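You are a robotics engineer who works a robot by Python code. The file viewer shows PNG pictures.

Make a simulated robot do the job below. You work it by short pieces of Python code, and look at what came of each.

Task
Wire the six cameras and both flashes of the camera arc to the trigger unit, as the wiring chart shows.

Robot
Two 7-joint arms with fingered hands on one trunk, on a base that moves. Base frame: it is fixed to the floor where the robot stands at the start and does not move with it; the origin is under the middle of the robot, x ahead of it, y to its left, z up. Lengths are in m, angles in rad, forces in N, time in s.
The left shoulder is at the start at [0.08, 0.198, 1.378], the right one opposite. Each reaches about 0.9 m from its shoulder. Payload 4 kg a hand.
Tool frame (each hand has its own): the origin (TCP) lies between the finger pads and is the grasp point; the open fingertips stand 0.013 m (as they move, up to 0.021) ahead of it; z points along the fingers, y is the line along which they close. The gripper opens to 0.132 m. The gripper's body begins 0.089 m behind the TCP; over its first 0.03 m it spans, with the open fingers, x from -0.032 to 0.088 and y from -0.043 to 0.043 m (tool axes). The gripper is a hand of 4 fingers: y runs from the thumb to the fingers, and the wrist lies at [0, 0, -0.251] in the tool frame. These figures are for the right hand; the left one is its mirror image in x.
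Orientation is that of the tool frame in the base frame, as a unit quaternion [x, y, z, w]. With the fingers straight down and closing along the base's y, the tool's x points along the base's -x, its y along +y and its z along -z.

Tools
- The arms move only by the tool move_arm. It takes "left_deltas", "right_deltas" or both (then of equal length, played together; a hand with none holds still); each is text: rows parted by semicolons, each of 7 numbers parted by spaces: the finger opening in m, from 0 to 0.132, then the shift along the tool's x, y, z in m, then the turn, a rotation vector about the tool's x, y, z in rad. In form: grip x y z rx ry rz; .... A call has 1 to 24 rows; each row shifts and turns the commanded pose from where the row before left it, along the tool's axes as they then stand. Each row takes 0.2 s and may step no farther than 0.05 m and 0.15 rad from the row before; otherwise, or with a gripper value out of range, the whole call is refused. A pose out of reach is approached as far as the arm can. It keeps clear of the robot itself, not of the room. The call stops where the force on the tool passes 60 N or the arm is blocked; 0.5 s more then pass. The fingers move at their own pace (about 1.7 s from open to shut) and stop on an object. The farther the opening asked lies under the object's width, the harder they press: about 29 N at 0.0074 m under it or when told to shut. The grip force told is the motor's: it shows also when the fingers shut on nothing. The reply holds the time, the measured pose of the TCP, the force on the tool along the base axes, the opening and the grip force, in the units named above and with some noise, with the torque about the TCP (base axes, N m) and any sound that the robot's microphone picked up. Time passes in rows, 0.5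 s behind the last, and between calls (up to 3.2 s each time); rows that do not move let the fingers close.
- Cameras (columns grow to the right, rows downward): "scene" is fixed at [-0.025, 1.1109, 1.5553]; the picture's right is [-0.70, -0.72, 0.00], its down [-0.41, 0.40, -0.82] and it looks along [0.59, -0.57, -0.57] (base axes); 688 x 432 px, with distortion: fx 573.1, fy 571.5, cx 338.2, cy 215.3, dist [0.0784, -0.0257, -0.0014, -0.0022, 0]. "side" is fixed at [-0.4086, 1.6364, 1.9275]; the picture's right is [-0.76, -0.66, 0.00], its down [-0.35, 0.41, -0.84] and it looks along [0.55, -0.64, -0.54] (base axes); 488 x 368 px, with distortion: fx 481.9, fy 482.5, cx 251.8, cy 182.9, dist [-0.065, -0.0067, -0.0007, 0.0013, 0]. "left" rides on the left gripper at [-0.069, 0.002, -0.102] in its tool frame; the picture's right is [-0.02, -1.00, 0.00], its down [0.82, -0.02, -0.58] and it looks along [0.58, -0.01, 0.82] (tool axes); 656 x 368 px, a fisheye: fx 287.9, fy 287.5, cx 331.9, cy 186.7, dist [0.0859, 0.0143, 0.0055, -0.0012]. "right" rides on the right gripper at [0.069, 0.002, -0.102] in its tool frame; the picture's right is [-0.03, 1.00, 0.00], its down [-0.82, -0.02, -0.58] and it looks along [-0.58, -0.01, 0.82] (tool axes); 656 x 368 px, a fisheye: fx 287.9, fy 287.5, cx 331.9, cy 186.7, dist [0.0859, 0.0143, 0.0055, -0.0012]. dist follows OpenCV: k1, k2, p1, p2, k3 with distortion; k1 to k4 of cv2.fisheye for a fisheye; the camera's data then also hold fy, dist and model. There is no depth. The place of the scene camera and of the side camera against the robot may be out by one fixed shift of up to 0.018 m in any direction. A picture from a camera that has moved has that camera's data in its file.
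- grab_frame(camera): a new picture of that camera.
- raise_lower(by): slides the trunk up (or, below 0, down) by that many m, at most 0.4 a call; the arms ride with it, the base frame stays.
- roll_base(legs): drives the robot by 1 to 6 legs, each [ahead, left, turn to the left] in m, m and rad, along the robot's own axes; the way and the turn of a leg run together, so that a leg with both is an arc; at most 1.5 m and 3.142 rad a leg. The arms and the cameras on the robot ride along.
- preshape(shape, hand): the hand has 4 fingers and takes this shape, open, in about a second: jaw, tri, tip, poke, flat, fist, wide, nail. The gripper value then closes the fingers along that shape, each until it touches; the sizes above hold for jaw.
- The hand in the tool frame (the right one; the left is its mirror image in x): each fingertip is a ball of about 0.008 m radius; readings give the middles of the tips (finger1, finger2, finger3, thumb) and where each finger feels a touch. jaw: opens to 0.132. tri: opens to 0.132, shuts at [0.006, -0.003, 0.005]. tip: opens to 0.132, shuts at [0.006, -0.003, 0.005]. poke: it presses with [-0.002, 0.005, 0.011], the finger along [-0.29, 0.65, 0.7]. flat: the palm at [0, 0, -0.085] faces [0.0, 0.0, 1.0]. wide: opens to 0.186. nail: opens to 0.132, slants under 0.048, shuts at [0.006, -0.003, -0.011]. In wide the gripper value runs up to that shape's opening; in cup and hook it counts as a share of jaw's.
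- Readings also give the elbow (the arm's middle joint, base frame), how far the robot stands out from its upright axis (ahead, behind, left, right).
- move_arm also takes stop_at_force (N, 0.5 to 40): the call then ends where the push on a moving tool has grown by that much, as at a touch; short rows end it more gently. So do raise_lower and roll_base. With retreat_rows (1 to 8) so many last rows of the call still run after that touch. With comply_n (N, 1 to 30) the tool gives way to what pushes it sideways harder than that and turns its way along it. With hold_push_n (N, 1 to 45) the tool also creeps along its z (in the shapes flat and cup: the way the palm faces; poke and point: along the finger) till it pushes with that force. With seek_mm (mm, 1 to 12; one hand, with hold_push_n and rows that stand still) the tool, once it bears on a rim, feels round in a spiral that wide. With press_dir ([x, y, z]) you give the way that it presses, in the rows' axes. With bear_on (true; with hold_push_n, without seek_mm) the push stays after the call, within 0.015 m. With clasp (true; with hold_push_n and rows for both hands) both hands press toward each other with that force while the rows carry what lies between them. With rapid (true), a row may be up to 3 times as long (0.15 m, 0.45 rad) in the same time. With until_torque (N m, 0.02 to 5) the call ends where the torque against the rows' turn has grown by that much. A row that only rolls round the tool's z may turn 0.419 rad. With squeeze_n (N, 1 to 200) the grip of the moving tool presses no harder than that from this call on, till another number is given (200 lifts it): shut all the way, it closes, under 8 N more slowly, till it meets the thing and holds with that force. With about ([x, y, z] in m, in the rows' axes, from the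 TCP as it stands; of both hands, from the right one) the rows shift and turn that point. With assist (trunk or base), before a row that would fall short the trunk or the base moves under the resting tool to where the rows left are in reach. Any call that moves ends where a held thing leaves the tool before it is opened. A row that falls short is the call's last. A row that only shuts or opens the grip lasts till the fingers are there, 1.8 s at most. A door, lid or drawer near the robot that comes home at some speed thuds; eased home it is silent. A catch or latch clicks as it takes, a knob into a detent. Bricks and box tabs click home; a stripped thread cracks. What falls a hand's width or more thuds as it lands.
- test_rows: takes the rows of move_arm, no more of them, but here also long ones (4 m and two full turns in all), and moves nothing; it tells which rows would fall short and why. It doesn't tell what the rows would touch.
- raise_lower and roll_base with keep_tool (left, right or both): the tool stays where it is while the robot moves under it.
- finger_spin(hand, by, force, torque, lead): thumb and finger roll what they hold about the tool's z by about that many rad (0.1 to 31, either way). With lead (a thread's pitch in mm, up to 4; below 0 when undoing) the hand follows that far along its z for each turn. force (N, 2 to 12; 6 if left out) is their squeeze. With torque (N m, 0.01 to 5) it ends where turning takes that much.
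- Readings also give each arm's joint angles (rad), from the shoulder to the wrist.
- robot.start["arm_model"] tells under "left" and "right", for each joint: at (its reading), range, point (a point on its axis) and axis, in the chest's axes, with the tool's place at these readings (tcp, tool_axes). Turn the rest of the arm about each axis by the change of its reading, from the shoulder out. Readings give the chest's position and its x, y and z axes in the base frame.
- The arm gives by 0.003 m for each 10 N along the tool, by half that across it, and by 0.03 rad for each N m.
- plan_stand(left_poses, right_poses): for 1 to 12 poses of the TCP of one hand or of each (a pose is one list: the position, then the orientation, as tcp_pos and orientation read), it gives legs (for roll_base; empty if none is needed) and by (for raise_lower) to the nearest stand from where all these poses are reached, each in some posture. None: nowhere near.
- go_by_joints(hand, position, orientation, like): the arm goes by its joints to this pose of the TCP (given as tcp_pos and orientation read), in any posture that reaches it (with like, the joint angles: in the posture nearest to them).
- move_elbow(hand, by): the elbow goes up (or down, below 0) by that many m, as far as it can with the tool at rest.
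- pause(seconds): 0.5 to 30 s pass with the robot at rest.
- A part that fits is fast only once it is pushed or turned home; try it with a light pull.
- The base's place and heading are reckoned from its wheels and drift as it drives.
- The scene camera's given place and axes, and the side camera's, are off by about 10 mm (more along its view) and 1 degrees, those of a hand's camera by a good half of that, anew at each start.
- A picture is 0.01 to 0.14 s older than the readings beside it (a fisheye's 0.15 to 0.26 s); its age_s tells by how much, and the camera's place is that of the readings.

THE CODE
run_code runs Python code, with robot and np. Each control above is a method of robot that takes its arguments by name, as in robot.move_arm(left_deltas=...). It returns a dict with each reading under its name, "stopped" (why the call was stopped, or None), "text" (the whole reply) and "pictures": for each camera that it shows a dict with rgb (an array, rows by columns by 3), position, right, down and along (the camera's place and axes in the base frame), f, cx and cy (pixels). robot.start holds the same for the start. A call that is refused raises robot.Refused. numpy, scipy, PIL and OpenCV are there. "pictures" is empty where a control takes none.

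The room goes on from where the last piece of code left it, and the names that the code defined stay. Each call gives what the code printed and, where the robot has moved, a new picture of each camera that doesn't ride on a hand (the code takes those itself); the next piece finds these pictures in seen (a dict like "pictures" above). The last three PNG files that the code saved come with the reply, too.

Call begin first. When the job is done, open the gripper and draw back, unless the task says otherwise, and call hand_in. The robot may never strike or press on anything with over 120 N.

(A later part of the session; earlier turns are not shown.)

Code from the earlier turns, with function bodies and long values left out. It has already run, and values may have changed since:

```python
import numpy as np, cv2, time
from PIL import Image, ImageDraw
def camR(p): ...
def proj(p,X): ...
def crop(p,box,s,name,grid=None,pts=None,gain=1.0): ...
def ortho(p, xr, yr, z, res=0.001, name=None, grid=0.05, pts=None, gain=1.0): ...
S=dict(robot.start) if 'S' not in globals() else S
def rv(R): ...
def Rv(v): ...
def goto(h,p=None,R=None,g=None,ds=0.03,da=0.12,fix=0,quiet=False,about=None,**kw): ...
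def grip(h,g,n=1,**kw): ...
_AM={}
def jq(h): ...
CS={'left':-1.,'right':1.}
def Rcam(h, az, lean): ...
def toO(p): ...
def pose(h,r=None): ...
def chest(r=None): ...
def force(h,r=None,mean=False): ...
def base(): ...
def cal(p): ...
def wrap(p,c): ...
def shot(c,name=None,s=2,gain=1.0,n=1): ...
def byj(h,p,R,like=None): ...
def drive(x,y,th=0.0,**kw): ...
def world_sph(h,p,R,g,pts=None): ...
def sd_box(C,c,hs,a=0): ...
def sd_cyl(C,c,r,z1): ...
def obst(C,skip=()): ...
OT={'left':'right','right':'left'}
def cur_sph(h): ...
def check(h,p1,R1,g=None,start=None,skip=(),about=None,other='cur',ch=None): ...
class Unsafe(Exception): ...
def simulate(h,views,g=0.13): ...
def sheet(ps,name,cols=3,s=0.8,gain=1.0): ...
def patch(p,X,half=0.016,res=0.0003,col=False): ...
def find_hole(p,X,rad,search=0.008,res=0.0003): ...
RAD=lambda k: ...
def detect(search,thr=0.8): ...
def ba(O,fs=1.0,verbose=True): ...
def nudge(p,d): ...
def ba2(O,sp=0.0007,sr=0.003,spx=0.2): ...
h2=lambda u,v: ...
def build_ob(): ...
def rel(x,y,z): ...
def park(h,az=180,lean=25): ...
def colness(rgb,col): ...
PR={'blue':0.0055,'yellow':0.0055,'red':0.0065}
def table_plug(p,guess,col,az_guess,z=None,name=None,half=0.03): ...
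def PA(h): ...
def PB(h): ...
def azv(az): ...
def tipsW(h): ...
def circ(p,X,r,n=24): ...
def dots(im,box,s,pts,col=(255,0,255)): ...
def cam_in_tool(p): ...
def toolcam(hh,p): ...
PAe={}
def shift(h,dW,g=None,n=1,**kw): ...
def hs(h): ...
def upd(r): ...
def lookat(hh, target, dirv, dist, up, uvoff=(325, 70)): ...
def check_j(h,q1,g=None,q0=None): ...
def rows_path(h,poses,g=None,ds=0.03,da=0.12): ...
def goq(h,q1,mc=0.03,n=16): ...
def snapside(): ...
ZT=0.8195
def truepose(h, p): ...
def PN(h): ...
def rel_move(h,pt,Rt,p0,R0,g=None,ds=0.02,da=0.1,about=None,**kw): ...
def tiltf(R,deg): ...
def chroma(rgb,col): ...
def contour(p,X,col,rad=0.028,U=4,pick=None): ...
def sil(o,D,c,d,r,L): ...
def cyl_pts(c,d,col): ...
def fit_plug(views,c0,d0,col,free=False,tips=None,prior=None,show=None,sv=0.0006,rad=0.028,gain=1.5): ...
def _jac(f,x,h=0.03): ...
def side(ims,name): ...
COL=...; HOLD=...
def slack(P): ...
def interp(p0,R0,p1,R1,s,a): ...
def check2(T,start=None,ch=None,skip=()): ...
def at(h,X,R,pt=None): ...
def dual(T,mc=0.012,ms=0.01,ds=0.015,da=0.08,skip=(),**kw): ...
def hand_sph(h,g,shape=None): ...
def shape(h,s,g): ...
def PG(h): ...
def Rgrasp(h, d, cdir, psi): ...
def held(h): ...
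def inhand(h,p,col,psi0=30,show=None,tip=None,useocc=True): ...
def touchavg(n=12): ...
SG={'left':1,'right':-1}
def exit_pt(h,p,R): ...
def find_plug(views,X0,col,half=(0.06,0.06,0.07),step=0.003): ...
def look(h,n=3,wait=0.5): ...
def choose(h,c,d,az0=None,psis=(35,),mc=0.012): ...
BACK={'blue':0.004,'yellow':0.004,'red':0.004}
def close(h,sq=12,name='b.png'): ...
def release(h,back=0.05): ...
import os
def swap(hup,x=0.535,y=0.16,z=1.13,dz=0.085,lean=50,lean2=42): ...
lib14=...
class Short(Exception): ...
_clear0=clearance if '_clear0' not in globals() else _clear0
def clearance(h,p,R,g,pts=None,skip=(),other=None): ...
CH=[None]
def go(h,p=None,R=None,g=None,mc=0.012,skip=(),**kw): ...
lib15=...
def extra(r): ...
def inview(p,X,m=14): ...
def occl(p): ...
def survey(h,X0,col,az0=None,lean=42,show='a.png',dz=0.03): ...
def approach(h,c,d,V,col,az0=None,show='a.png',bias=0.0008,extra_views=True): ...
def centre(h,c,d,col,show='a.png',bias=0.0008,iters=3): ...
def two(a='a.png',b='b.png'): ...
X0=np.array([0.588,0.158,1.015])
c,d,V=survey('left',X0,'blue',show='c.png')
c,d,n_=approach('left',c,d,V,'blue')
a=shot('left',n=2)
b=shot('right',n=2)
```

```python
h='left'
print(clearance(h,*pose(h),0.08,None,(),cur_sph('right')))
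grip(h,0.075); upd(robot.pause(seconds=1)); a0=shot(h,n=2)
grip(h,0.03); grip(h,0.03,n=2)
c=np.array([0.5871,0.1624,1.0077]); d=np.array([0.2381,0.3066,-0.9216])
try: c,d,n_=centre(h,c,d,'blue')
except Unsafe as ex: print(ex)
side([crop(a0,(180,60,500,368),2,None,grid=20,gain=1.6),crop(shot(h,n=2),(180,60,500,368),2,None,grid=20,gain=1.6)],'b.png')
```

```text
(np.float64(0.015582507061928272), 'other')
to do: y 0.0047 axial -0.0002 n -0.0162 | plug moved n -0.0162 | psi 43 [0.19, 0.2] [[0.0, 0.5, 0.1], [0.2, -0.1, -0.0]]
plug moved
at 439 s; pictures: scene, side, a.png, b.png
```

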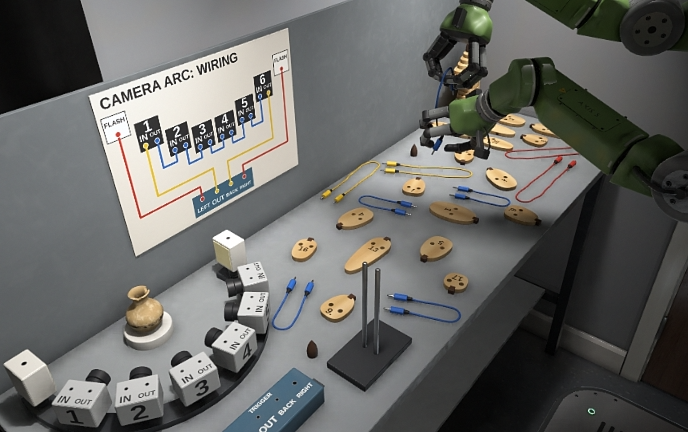

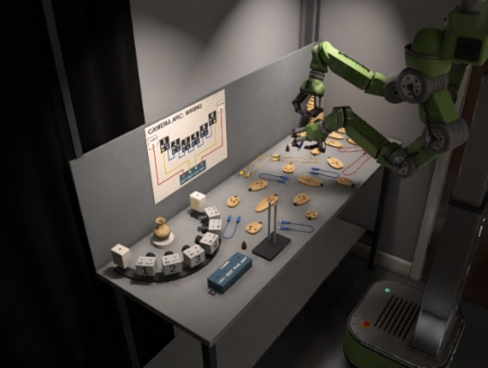

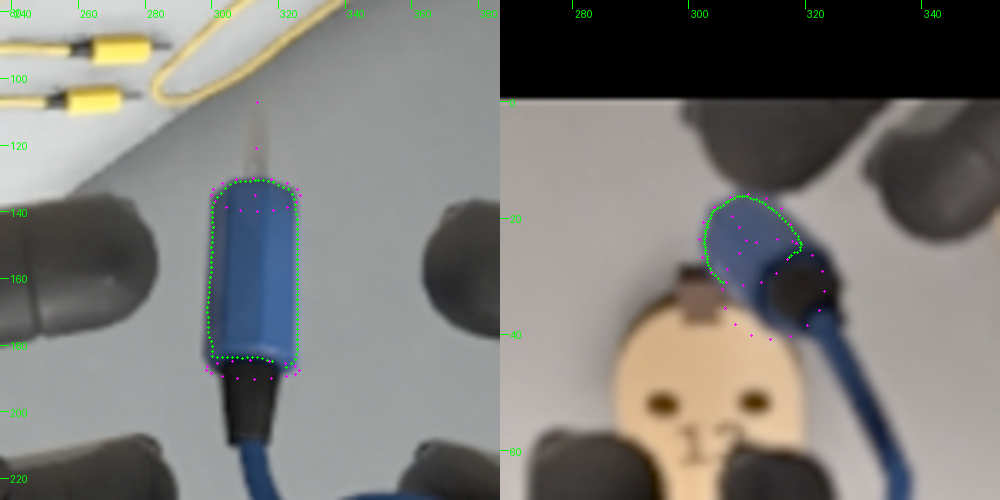

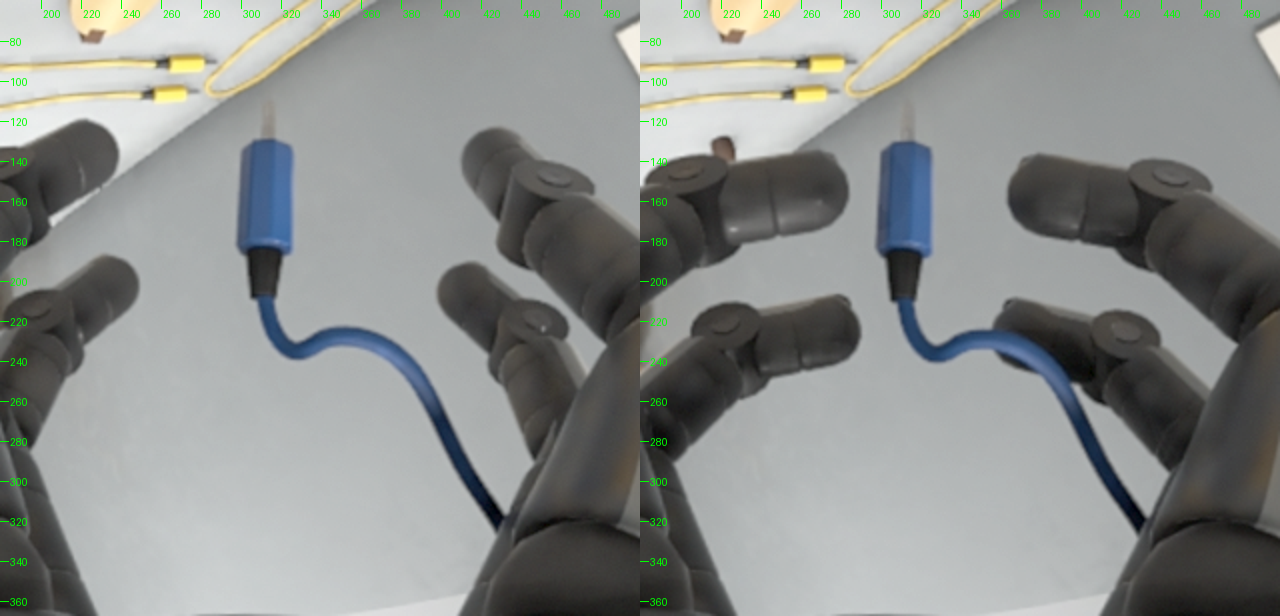

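```python
lib15=lib15.replace("if np.linalg.norm(dv)>0.015: raise Unsafe('plug moved')\n        if np.linalg.norm(dv)>0.0005: shift(h,dv)","if np.linalg.norm(dv)>0.025: raise Unsafe('plug moved')\n        if np.linalg.norm(dv)>0.003 and clearance(h,p0+dv,R0,0.03,None,(),cur_sph(OT[h]))[0]<0.005: raise Unsafe('too near the other hand')\n        if np.linalg.norm(dv)>0.0005: shift(h,dv,n=int(np.linalg.norm(dv)/0.004)+1)").replace("iters=3","iters=5")
open('lib15.py','w').write(lib15); exec(lib15)
c,d,n_=centre(h,c,d,'blue')
p=close('left'); two()
```

```text
to do: y 0.0047 axial 0.0002 n -0.0158 | plug moved n -0.0160 | psi 41 [0.2, 0.19] [[0.1, 0.5, 0.1], [0.2, -0.1, 0.0]]
to do: y 0.0071 axial -0.0012 n -0.0164 | plug moved n -0.0310 | psi 39 [0.18, 0.26] [[0.0, 0.3, -0.0], [0.1, -0.1, -0.0]]
Traceback (most recent call last):
  File "code62", line 3, in <module>
    c,d,n_=centre(h,c,d,'blue')
           ~~~~~~^^^^^^^^^^^^^^
Unsafe: too near the other hand
at 442 s; pictures: scene, side, a.png
```

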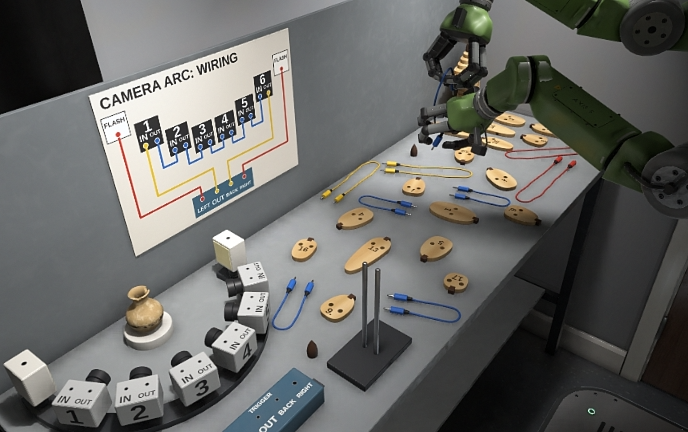

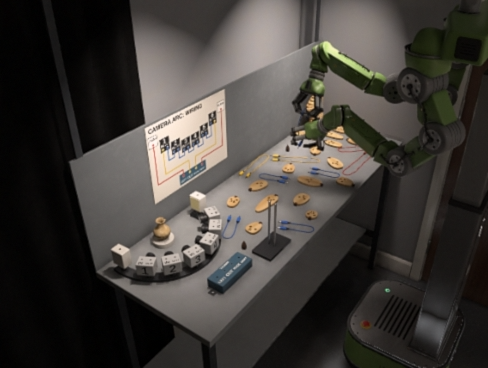

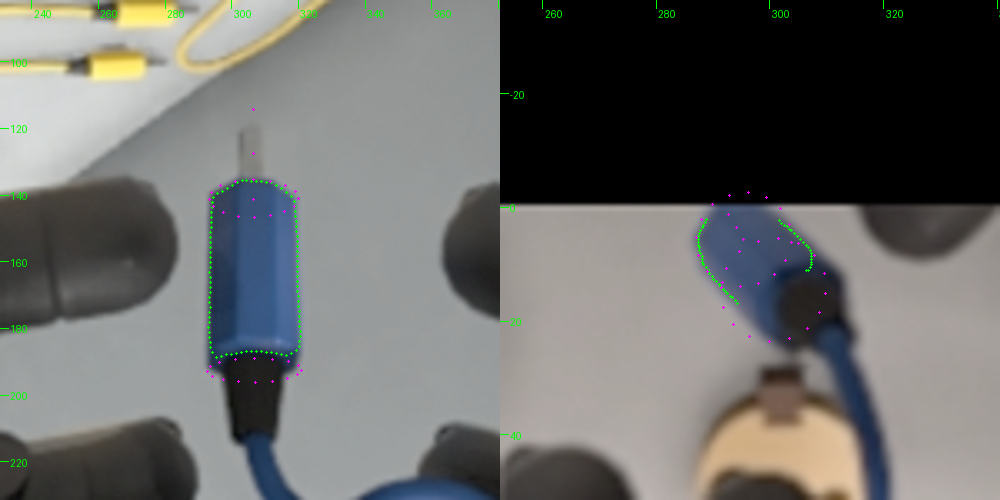

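```python
p,R=pose(h); shift(h,n_*0.07,n=10)
go(h,*at(h,np.array([0.587,0.162,1.008])+azv(100)*0.11+[0,0,0.02],Rcam(h,100,42),PN(h)),quiet=True)
c,d,V=survey('left',[0.587,0.162,1.008],'blue',show='c.png')
def choose(h,c,d,az0=None,psis=(35,),mc=0.012,verbose=False):
    az0=SG[h]*90 if az0 is None else az0; out=[]
    for da in (0,15,-15,30,-30,45,-45,60):
        for psi in range(35,76,5):
            R=Rgrasp(h,d,azv(az0+SG[h]*da),psi); n_=np.cross(R[:,1],d)*CS[h]; tgt=c-d*BACK[COL[0]]
            u=R.T@np.array([0,0,1.]); lean=np.degrees(np.arctan2(-CS[h]*u[0],-u[2])); roll=np.degrees(np.arcsin(u[1]))
            if lean<34: continue
            p1,_=at(h,tgt+n_*0.055,R,PN(h)); p2,_=at(h,tgt,R,PN(h))
            c1=check(h,p1,R)
            if c1[2]>0.001 or c1[0]<mc: continue
            c2=check(h,p2,R,start=(p1,R,c1[3]))
            if c2[2]>0.001 or c2[0]<mc: continue
            rg=_AM[h][5]; qm=min(np.min(c2[3][4:]-rg[4:,0]),np.min(rg[4:,1]-c2[3][4:]))
            out.append((min(c2[0],0.03)-abs(da)*0.0001-(psi-35)*0.001-max(abs(roll)-6,0)*0.004+min(qm,0.3)*0.03,da,psi,R,n_,c2[0],lean,roll)); break
    if not out: raise Unsafe('no grasp')
    b=max(out,key=lambda x:x[0]); print('grasp da',b[1],'psi',b[2],'lean %.0f roll %.0f'%b[6:8],'clear %.3f'%b[5]); return b[3],b[4]
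c,d,n_=approach('left',c,d,V,'blue',extra_views=False)
p=close('left'); two(); os.remove('c.png')
```

```text
found [0.5368 0.195  1.0603] thick 0.0027 4
Traceback (most recent call last):
  File "code63", line 3, in <module>
    c,d,V=survey('left',[0.587,0.162,1.008],'blue',show='c.png')
          ~~~~~~^^^^^^^^^^^^^^^^^^^^^^^^^^^^^^^^^^^^^^^^^^^^^^^^
Unsafe: no plug found
at 453 s; pictures: scene, side
```

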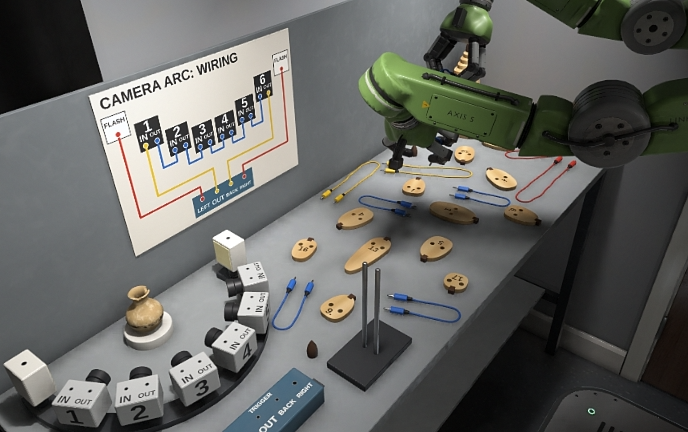

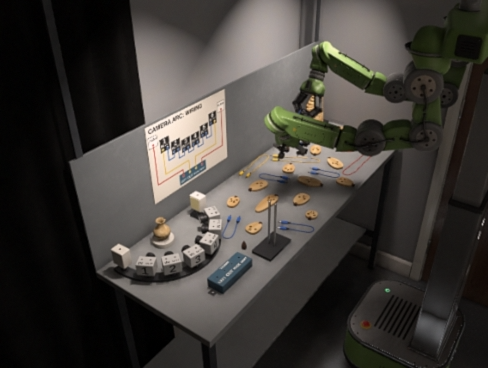

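```python
hs('right'); hs('left')
a=shot('left',n=2); b=shot('right',n=2)
side([crop(a,(130,0,530,368),2,None,grid=20,gain=1.6),crop(b,(130,0,530,368),2,None,grid=20,gain=1.6)],'a.png')
```

```text
right w 0.0 ff 11.7 F [ 0.6 -0.4 -0.5] tips [[0.0186, 0.0036, -0.0122], [-0.0175, 0.0049, -0.0103], [-0.0179, -0.0044, -0.0107], [0.0196, -0.0069, -0.0112]] touch None
left w 0.0299 ff 0.1 F [ 0.5  0.2 -1.3] tips [[-0.0181, 0.0228, -0.0112], [0.0183, 0.0228, -0.0107], [0.0185, -0.0231, -0.011], [-0.0194, -0.023, -0.0116]] touch None
at 453 s; pictures: a.png
```

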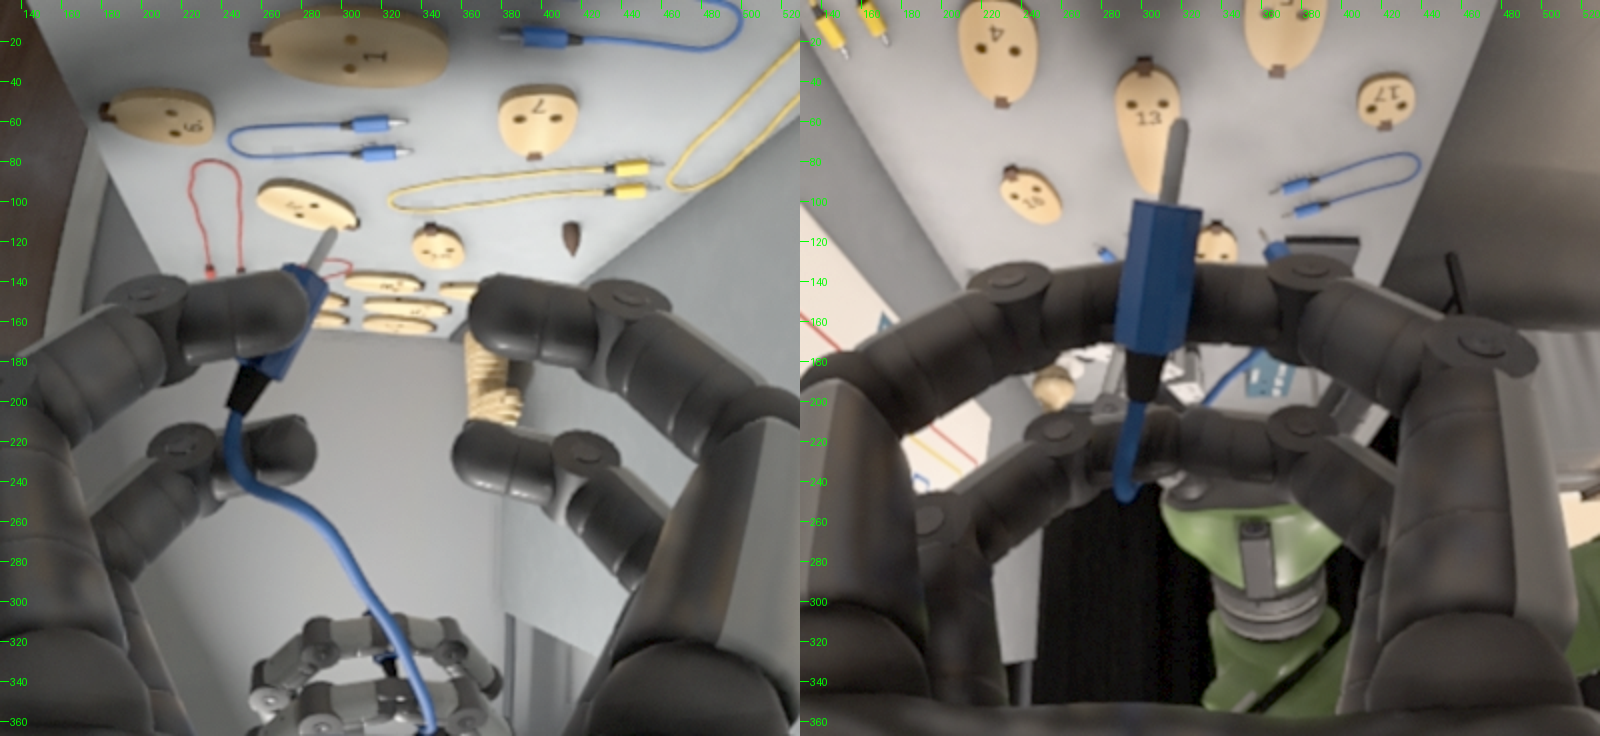

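```python
HOLD['left']=None; HOLD['right']=None
(pl,Rl),(pr,Rr)=pose('left'),pose('right'); Al=pl+Rl@PN('left'); Ar=pr+Rr@PN('right'); print(Al,Ar,Rl[:,2])
T1={'left':at('left',[Al[0]-0.02,Al[1]-0.01,Al[2]],Rl,PN('left')),'right':at('right',[Ar[0],Ar[1],Al[2]+0.02],Rr,PN('right'))}
x=check2(T1); print(x[:4])
T2={'left':at('left',[0.465,0.235,0.875],Rl,PN('left')),'right':at('right',[0.455,0.115,0.875],Rr,PN('right'))}
x=check2(T2,start=x[4]); print(x[:4])
dual(T1,ds=0.005); dual(T2,ds=0.006)
a=shot('left',n=2); b=shot('right',n=2)
side([crop(a,(130,0,530,368),2,None,grid=20,gain=1.6),crop(b,(130,0,530,368),2,None,grid=20,gain=1.6)],'a.png')
```

```text
[0.5681 0.2606 1.0394] [0.5889 0.1206 1.1311] [ 0.1119 -0.6594 -0.7435]
(np.float64(0.0582), 'other', np.float64(0.0001), 9)
(np.float64(0.0091), 'trunk', np.float64(0.0002), 9)
   >> stopped in row 10 (right hand): the held thing left the tool; the commanded pose is now the measured one
Traceback (most recent call last):
  File "code65", line 7, in <module>
    dual(T1,ds=0.005); dual(T2,ds=0.006)
    ~~~~^^^^^^^^^^^^^
Unsafe: stopped: stopped in row 10 (right hand): the held thing left the tool; the commanded pose is now the measured one
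at 455 s; pictures: scene, side
```

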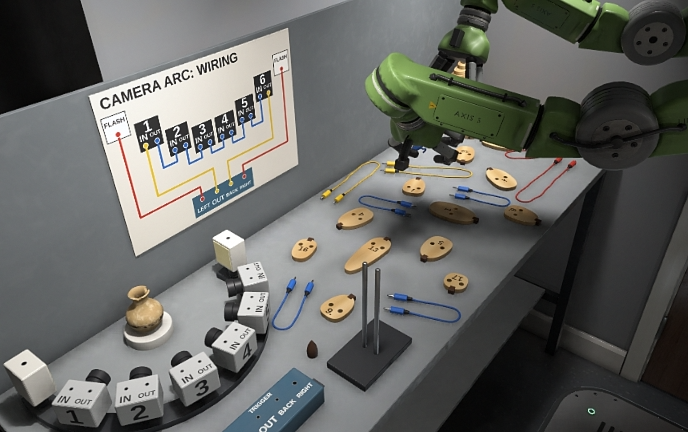

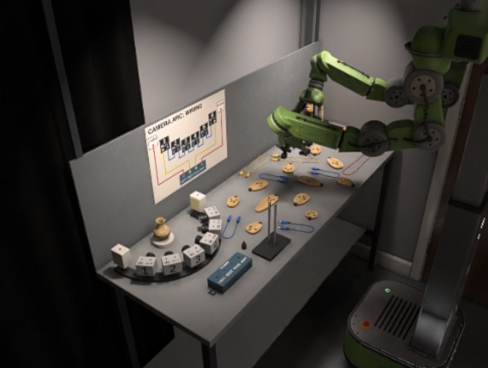

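```python
a=shot('left',n=2); b=shot('right',n=2); hs('left'); hs('right')
side([crop(a,(130,0,530,368),2,None,grid=20,gain=1.6),crop(b,(130,0,530,368),2,None,grid=20,gain=1.6)],'a.png')
```

```text
left w 0.0299 ff 0.0 F [-0.  -0.1 -0.2] tips [[-0.0181, 0.0228, -0.0112], [0.0183, 0.0228, -0.0107], [0.0185, -0.0231, -0.011], [-0.0194, -0.023, -0.0116]] touch None
right w 0.0 ff 11.8 F [-0.4 -0.5 -0.7] tips [[0.0186, 0.0036, -0.0122], [-0.0175, 0.0049, -0.0103], [-0.0179, -0.0044, -0.0107], [0.0184, -0.0071, -0.0125]] touch None
at 459 s; pictures: a.png
```

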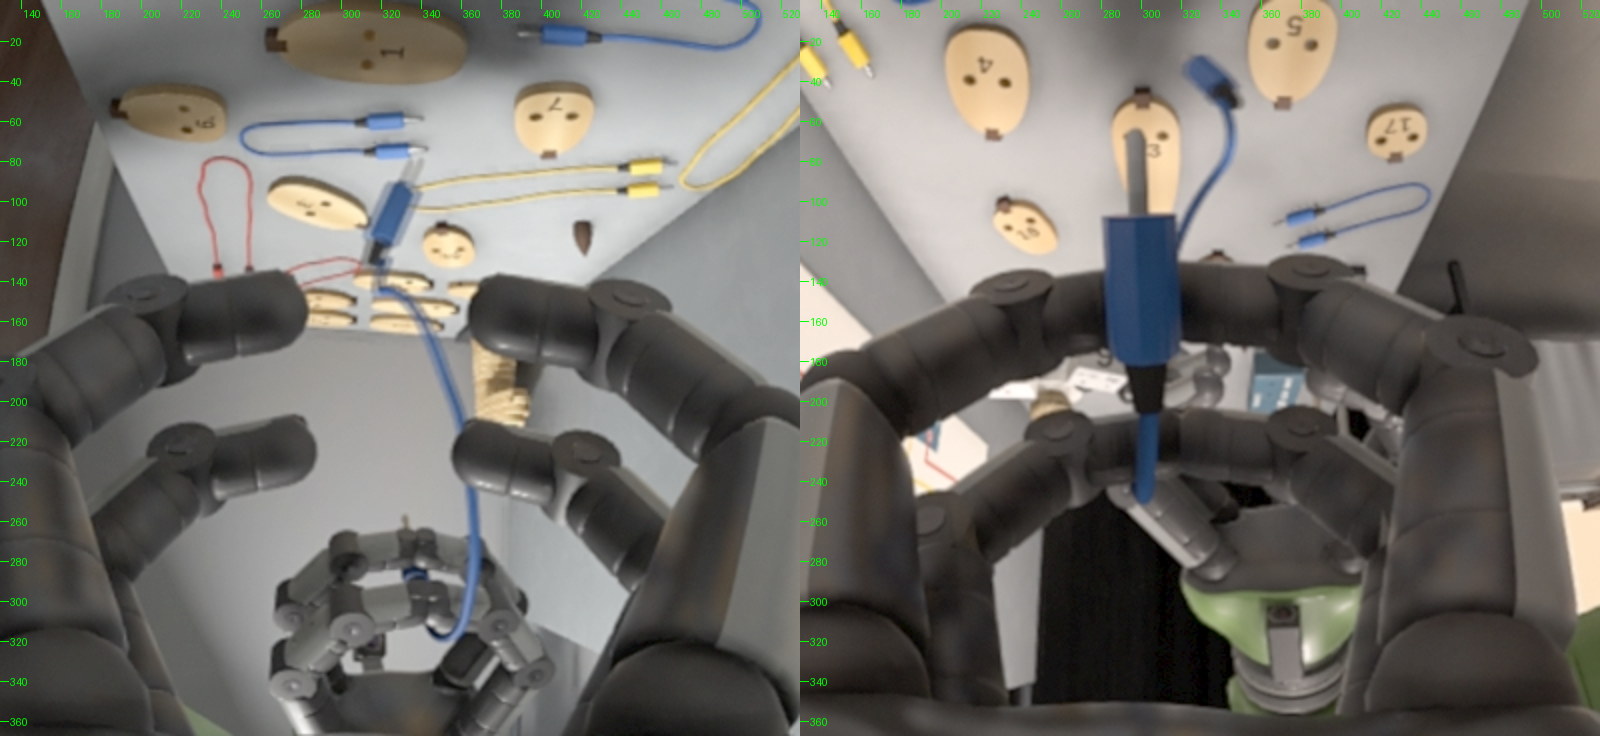

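```python
go('left',*at('left',[0.60,0.36,1.10],Rcam('left',110,30),PN('left')))
Rr=pose('right')[1]; print(pose('right')[0]+Rr@PN('right'))
go('right',*at('right',[0.465,0.21,1.0],Rr,PN('right')),ds=0.005)
go('right',*at('right',[0.465,0.19,0.95],Rr,PN('right')),ds=0.005)
go('right',*at('right',[0.465,0.10,0.862],Rr,PN('right')),ds=0.005)
b=shot('right',n=2); crop(b,(130,0,530,368),2,'a.png',grid=20,gain=1.6)
```

```text
left err [-0.0015  0.0003  0.0002] ang 0.006 F [-0.2, -0.1, -0.4] w 0.0299
[0.5896 0.1196 1.0943]
right err [-0.0018  0.0016  0.0019] ang 0.000 F [0.2, -0.8, 0.0] w 0.0
right err [-0.0003  0.0005 -0.0011] ang 0.000 F [0.0, 0.0, -0.3] w 0.0
right err [ 0.0013 -0.0008  0.0003] ang 0.000 F [-0.8, 0.8, 0.0] w 0.0
at 480 s; pictures: scene, side, a.png
```

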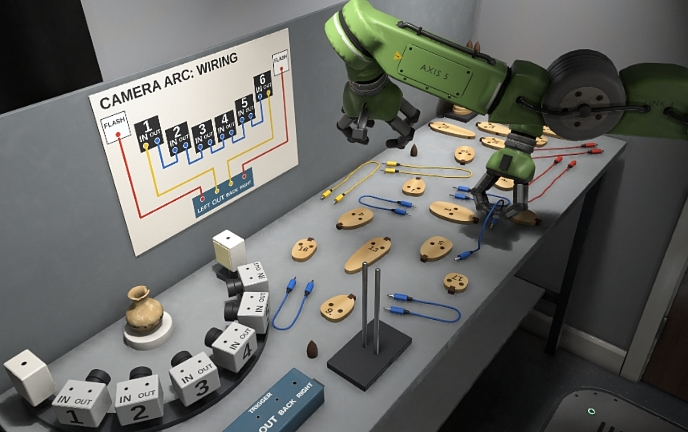

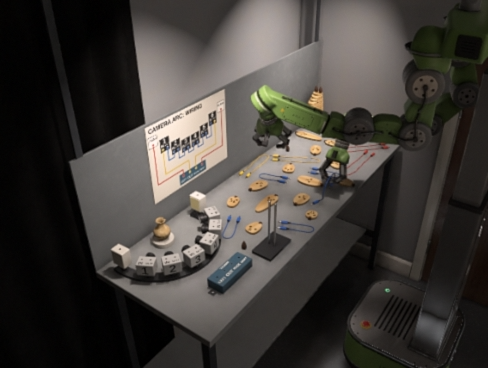

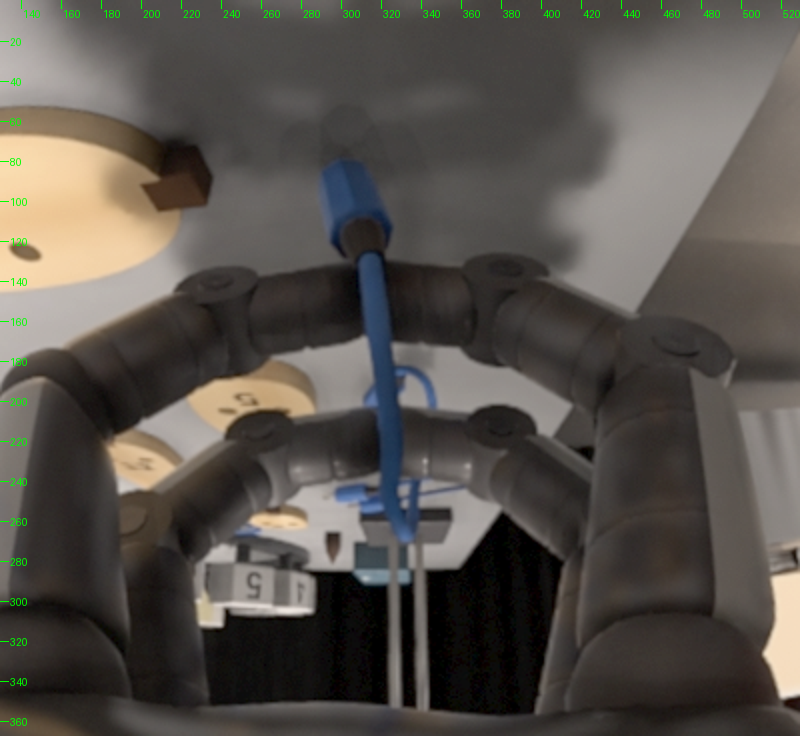

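```python
grip('right',0.03); grip('right',0.09)
p,R=pose('right'); go('right',p+[0,-0.02,0.10],ds=0.01,mc=0.0)
go('right',*at('right',[0.56,-0.08,1.10],Rcam('right',-110,30),PN('right')),g=0.03)
go('left',*at('left',[0.50,0.30,1.02],Rcam('left',180,0),PN('left')))
go('left',*at('left',[0.50,0.20,1.0],Rcam('left',-90,-10),PN('left')),g=0.1)
a=look('left'); ortho(a,(0.38,0.62),(0.0,0.40),ZT+0.0058,res=0.0004,name='a.png',grid=0.02)
```

```text
right err [-0.0008  0.0004 -0.0007] ang 0.003 F [0.0, -0.1, 0.3] w 0.086
right err [ 0.0011  0.     -0.002 ] ang 0.007 F [-0.7, 0.1, -0.2] w 0.0296
left err [0.0015 0.0002 0.0004] ang 0.009 F [0.2, 0.0, 0.4] w 0.0299
left err [ 0.0003 -0.0003 -0.0012] ang 0.005 F [-0.6, 0.6, -0.1] w 0.098
at 495 s; pictures: scene, side, a.png
```

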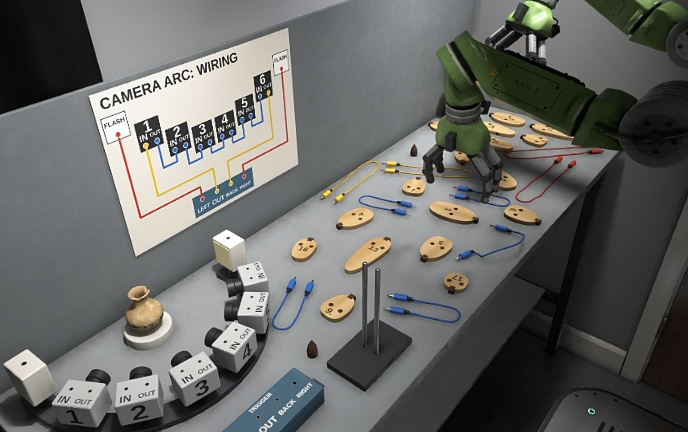

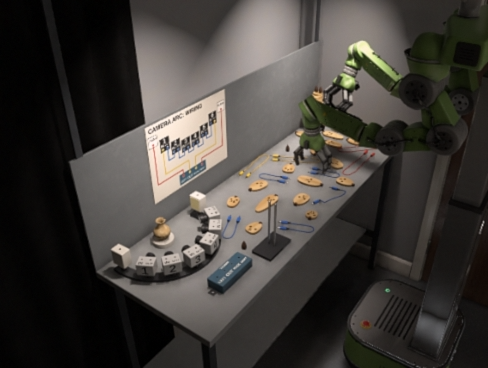

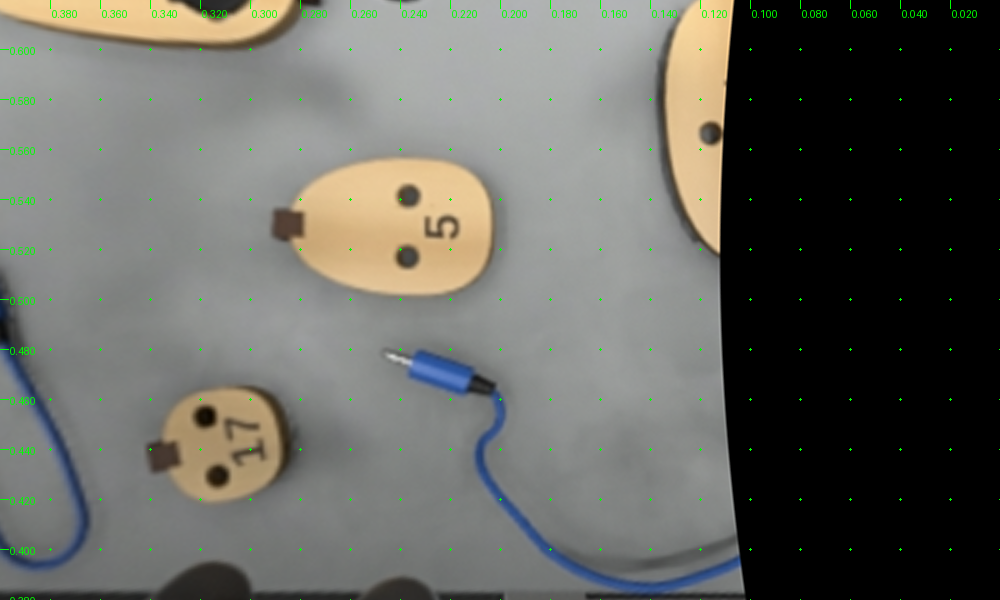

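```python
go('left',*at('left',[0.48,0.10,0.98],Rcam('left',-90,-10),PN('left')),g=0.1)
a=look('left'); ortho(a,(0.36,0.62),(-0.05,0.30),ZT+0.0058,res=0.0004,name='a.png',grid=0.02)
```

```text
left err [-0.0019 -0.0015 -0.0011] ang 0.006 F [-0.5, 0.1, -0.6] w 0.098
at 497 s; pictures: scene, side, a.png
```

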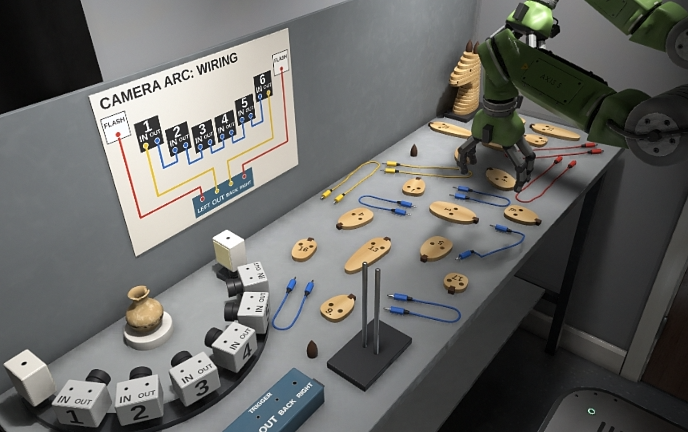

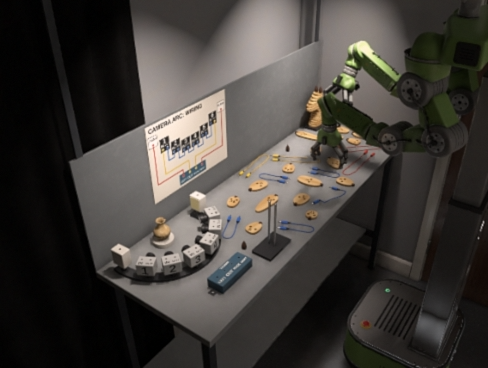

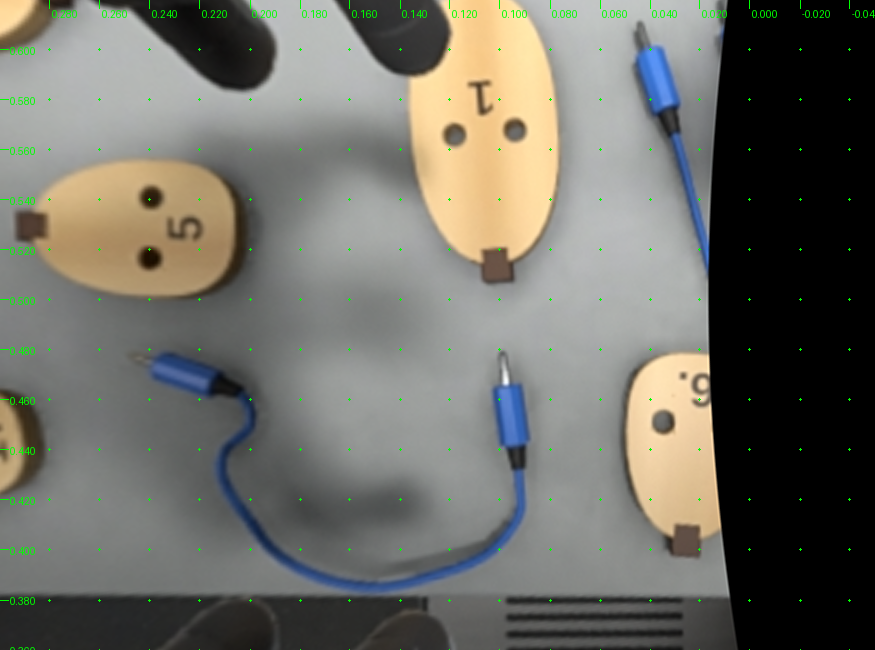

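```python
lib16 = r'''
PR.update(blue=0.0058,yellow=0.0058)
def turn_to(h,X,az,lean,pt,via=None):
    # go there, turning the camera side the way that joint 7 allows
    p,R=pose(h); cs=R[:,0]*CS[h]; a0=np.degrees(np.arctan2(cs[1],cs[0])); q7=jq(h)[6]
    da=(az-a0+180)%360-180
    opts=sorted([da,da-360*np.sign(da)],key=abs); A0=p+R@pt; l0=np.degrees(np.arctan2(-cs[2],-R[2,2])); last=None
    for da in opts:
        n=max(1,int(np.ceil(abs(da)/70))); W=[at(h,A0+(np.array(X)-A0)*i/n,Rcam(h,a0+da*i/n,lean if i==n else (via if via is not None else l0+(lean-l0)*i/n)),pt) for i in range(1,n+1)]
        st=(p,R,jq(h)); ok=True
        for w in W:
            c,k,e,q=check(h,*w,start=st); st=(*w,q)
            if c<0.012 or e>0.002: ok=False; last=(da,c,k,e,q.round(2)); break
        if ok:
            for w in W: go(h,*w,quiet=True)
            return
    raise Unsafe('no way to turn '+str(last))
def hover(h,c,az,col,pt,hz=0.03,lean=8,name=None,back=0.003):
    X=np.array([c[0],c[1],ZT+0.009+hz])-azv(az)*back
    p,R=pose(h)
    if np.linalg.norm(rv(R.T@Rcam(h,az,lean)))>0.5 or np.linalg.norm((p+R@pt-X)[:2])>0.04:
        turn_to(h,[X[0],X[1],max(0.93,X[2])],az,lean,pt)
    go(h,*at(h,X,Rcam(h,az,lean),pt),quiet=True,mc=0.005)
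    a=look(h,n=2); c,az=table_plug(a,c,col,az,name=name); return c,az,a
def slide(h,c,az,col,dist,g=None,back=0.002):
    # push the plug sideways by dist (to the left of its pin direction if above 0)
    g=g or 2*PR[col]+0.010
    shape(h,'jaw',g); c,az,a=hover(h,c,az,col,PAe[h]); p0,R0=truepose(h,a); R=Rcam(h,az,8)
    tgt=c-azv(az)*back; tgt[2]=ZT+0.0097+0.006
    rel_move(h,*at(h,tgt,R),p0,R0,ds=0.006,stop_at_force=3)
    r=shift(h,[0,0,-0.009],n=9,stop_at_force=2,quiet=True)
    print('touch at',(pose(h)[0]+pose(h)[1]@PAe[h])[2].round(4),r['stopped'] is not None)
    shift(h,[0,0,0.0012]); u=azv(az+90)*np.sign(dist)
    shift(h,u*(abs(dist)+0.0055),n=int(abs(dist)/0.003)+2,stop_at_force=4); shift(h,-u*0.004); shift(h,[0,0,0.035],n=2)
    a=look(h,n=2); return table_plug(a,c+u*abs(dist),col,az)
def pick(h,c,az,col,name='a.png',back=0.0035,lat=0.0):
    shape(h,'nail',2*PR[col]+0.012); c,az,a=hover(h,c,az,col,PN(h)); R=Rcam(h,az,8)
    X=c-azv(az)*back+azv(az+90)*lat
    rel_move(h,*at(h,X+[0,0,0.018],R,PN(h)),*truepose(h,a)); a=look(h,n=2); c,az2=table_plug(a,c,col,az)
    p0,R0=truepose(h,a); dv=c-azv(az)*back+azv(az+90)*lat+[0,0,0.0075]-(p0+R0@PN(h))
    shift(h,[dv[0],dv[1],0]); r=shift(h,[0,0,dv[2]],n=4,stop_at_force=2.5)
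    if not r['stopped']: r=shift(h,[0,0,-0.010],n=10,stop_at_force=2.5,quiet=True)
    z=(pose(h)[0]+pose(h)[1]@PN(h))[2]; print('nails down at %.4f'%z,S.get(h+'_touch')); a1=shot(h,n=2)
    if z>ZT+0.0125: crop(a1,(130,0,530,300),3,name,grid=20,gain=1.5); raise Unsafe('stopped high')
    grip(h,0.0,n=6,squeeze_n=5,hold_push_n=3); shift(h,[0,0,0.024],n=3); grip(h,0.0,n=3,squeeze_n=12)
    a2=shot(h,n=2); side([crop(q,(220,50,430,250),2.6,None,grid=20,gain=1.5) for q in (a1,a2)],name)
    print('held',held(h),S[h+'_finger_force'],S.get(h+'_touch'))
    if held(h): HOLD[h]='nail'
'''
open('lib16.py','w').write(lib16); exec(lib16)
c,az=table_plug(a,(0.471,0.224),'blue',72)
grip('left',0.03)
c,az=slide('left',c,az,'blue',0.022)
a=shot('left',n=2); ortho(a,(0.38,0.56),(0.12,0.32),ZT+0.0058,res=0.0004,name='a.png',grid=0.02)
```

```text
plug [0.4705 0.2264] az 72.0 L 0.0264 W 0.0125
plug [0.4709 0.2241] az 70.7 L 0.0280 W 0.0118
touch at 0.8293 True
plug [0.4522 0.2318] az 53.9 L 0.0279 W 0.0122
at 520 s; pictures: scene, side, a.png
```

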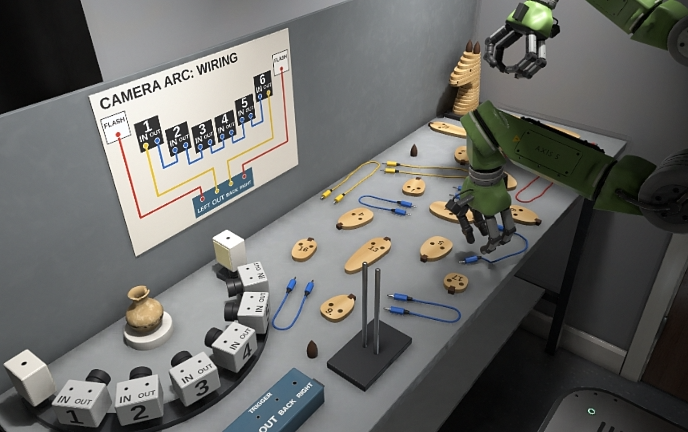

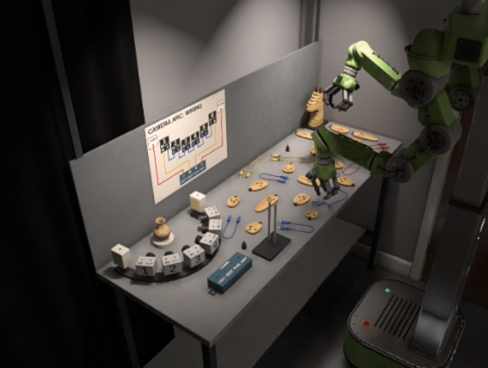

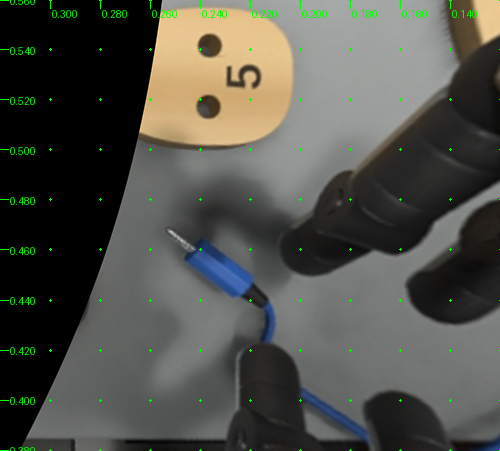

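```python
pick('left',c,az,'blue'); print(jq('left'))
if held('left'):
    R=pose('left')[1]
    go('left',*at('left',[0.47,0.17,0.97],R,PN('left')),ds=0.008)
    go('left',*at('left',[0.50,0.14,1.10],tiltf(Rcam('left',110,8),25),PN('left')),ds=0.008); hs('left')
```

```text
plug [0.4533 0.2314] az 51.8 L 0.0288 W 0.0121
plug [0.4531 0.2324] az 51.8 L 0.0288 W 0.0120
nails down at 0.8284 [[-0.0234, 0.0149, -0.0035], None, None, None]
held True 5.5 [[-0.0181, 0.0048, -0.0104], None, None, [-0.0193, -0.0069, -0.0107]]
[-0.063 -0.421  0.737  1.367  0.89  -2.194 -2.965]
left err [-0.001  -0.0017  0.0007] ang 0.000 F [-0.2, -0.6, 1.1] w 0.0037
left err [ 0.0027  0.0013 -0.0006] ang 0.006 F [0.0, 0.0, -0.3] w 0.0037
left w 0.0037 ff 5.1 F [ 0.   0.  -0.3] tips [[-0.0185, 0.0113, -0.0106], [0.0178, 0.0064, -0.0117], [0.0181, -0.006, -0.0117], [-0.0188, -0.0116, -0.0106]] touch [[-0.0184, 0.0048, -0.0116], None, None, [-0.0188, -0.0079, -0.0115]]
at 543 s; pictures: scene, side, a.png
```

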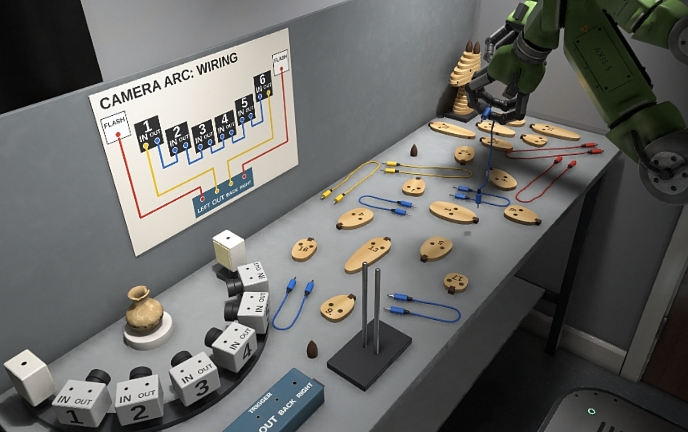

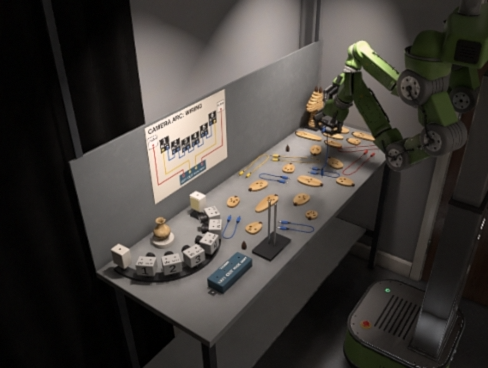

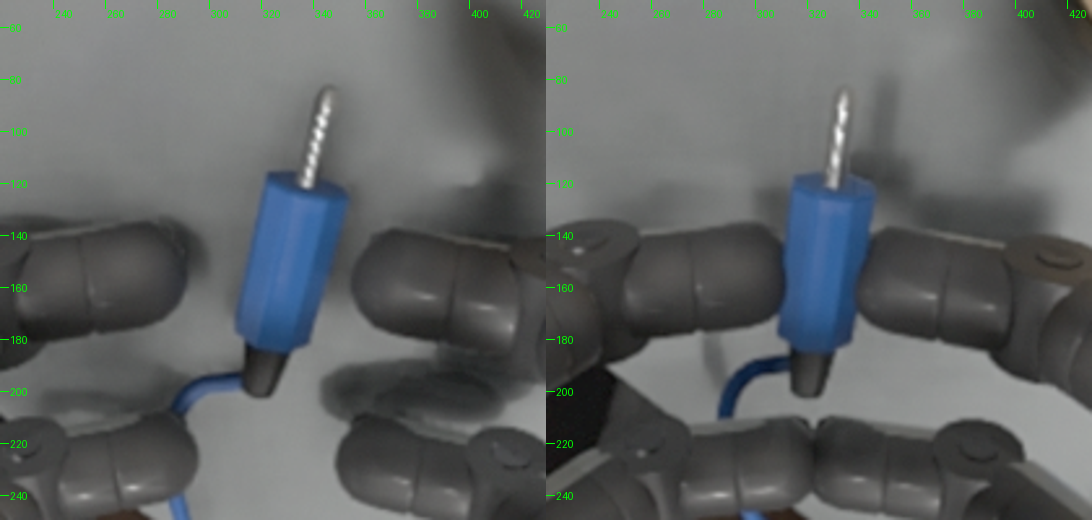

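```python
lib17 = r'''
def psi_of(h,d): return np.degrees(np.arctan2(CS[h]*d[0],d[2]))
def held_fit(h,col,psi0=35,show='a.png',other=True,tips=None,views=None,verbose=True,c0=None):
    # plug in the pinch of hand h, in its tool frame, from its own camera and the other hand's
    W=views or [shot(h,n=3)]+([shot(OT[h],n=3)] if other else [])
    p0,R0=truepose(h,W[0]); s=np.radians(psi0); d0=R0@np.array([CS[h]*np.sin(s),0,np.cos(s)]); P=p0+R0@PN(h); X=P+d0*0.004
    W=[W[0]]+[w for w in W[1:] if inview(w,X)]
    own=[(P+R0[:,1]*y,r) for y,r in ((0.0108,0.0078),(-0.0108,0.0078))]
    occ=[own for w in W]
    def prior(c,d):
        v=P-c; off=v-(v@d)*d; return off/0.0015
    c,d,info=fit_plug(W,X,d0,col,show=show,occ=occ,prior=prior,tips=(tips+[None])[:len(W)] if tips else None,rad=0.022)
    p0=p0+np.array(info['off'][0])*0.001; ct=R0.T@(c-p0); dt=R0.T@d
    v=PN(h)-ct; s_=v@dt; off=v-s_*dt; n=np.cross([0,1,0],dt)*CS[h]
    if verbose: print(h,'psi %.1f side %.1f pinch-centre %.4f off n %.4f y %.4f'%(psi_of(h,dt),np.degrees(np.arcsin(dt[1])),s_,-off@n,-off[1]),info['med'],info['off'],'ff',S[h+'_finger_force'])
    return ct,dt
def pusher_pose(h,pl,Rl,a,z,y=0.011):
    # pose of the other hand with its far finger pair as a bar at (a,z) from the pinch of hand h
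    o=OT[h]; av=Rl[:,0]*CS[h]; zv=Rl[:,2]; x=CS[o]*zv; Rr=np.array([x,np.cross(-av,x),-av]).T
    X=pl+Rl@PN(h)+av*a+zv*z+Rl[:,1]*y
    return X-Rr@(PN(o)+[-CS[o]*0.036,0,0]),Rr
'''
open('lib17.py','w').write(lib17); exec(lib17)
go('right',*at('right',[0.58,-0.04,1.14],Rcam('right',-90,45),PN('right')),quiet=True)
go('left',*at('left',[0.56,0.17,1.12],tiltf(Rcam('left',180,0),20),PN('left')),about=PN('left'),ds=0.01)
go('left',*at('left',[0.57,0.16,1.12],tiltf(Rcam('left',-90,-45),5),PN('left')),about=PN('left'),ds=0.01)
pl,Rl=pose('left')
go('right',*pusher_pose('left',pl,Rl,0.075,-0.025,0.0),quiet=True); upd(robot.pause(seconds=0.6))
ct,dt=held_fit('left','blue',75)
crop(shot('right',n=2),(180,30,480,330),3,'b.png',grid=20,gain=1.6)
```

```text
left err [-0.0013  0.0013  0.0008] ang 0.005 F [0.0, 0.9, -1.0] w 0.0037
left err [-0.0007  0.0006 -0.0006] ang 0.008 F [0.3, 1.1, 0.1] w 0.0032
left psi 81.1 side -5.3 pinch-centre -0.0026 off n -0.0007 y -0.0009 [0.19] [[0.2, 0.1, 0.1]] ff 5.0
at 554 s; pictures: scene, side, a.png, b.png
```

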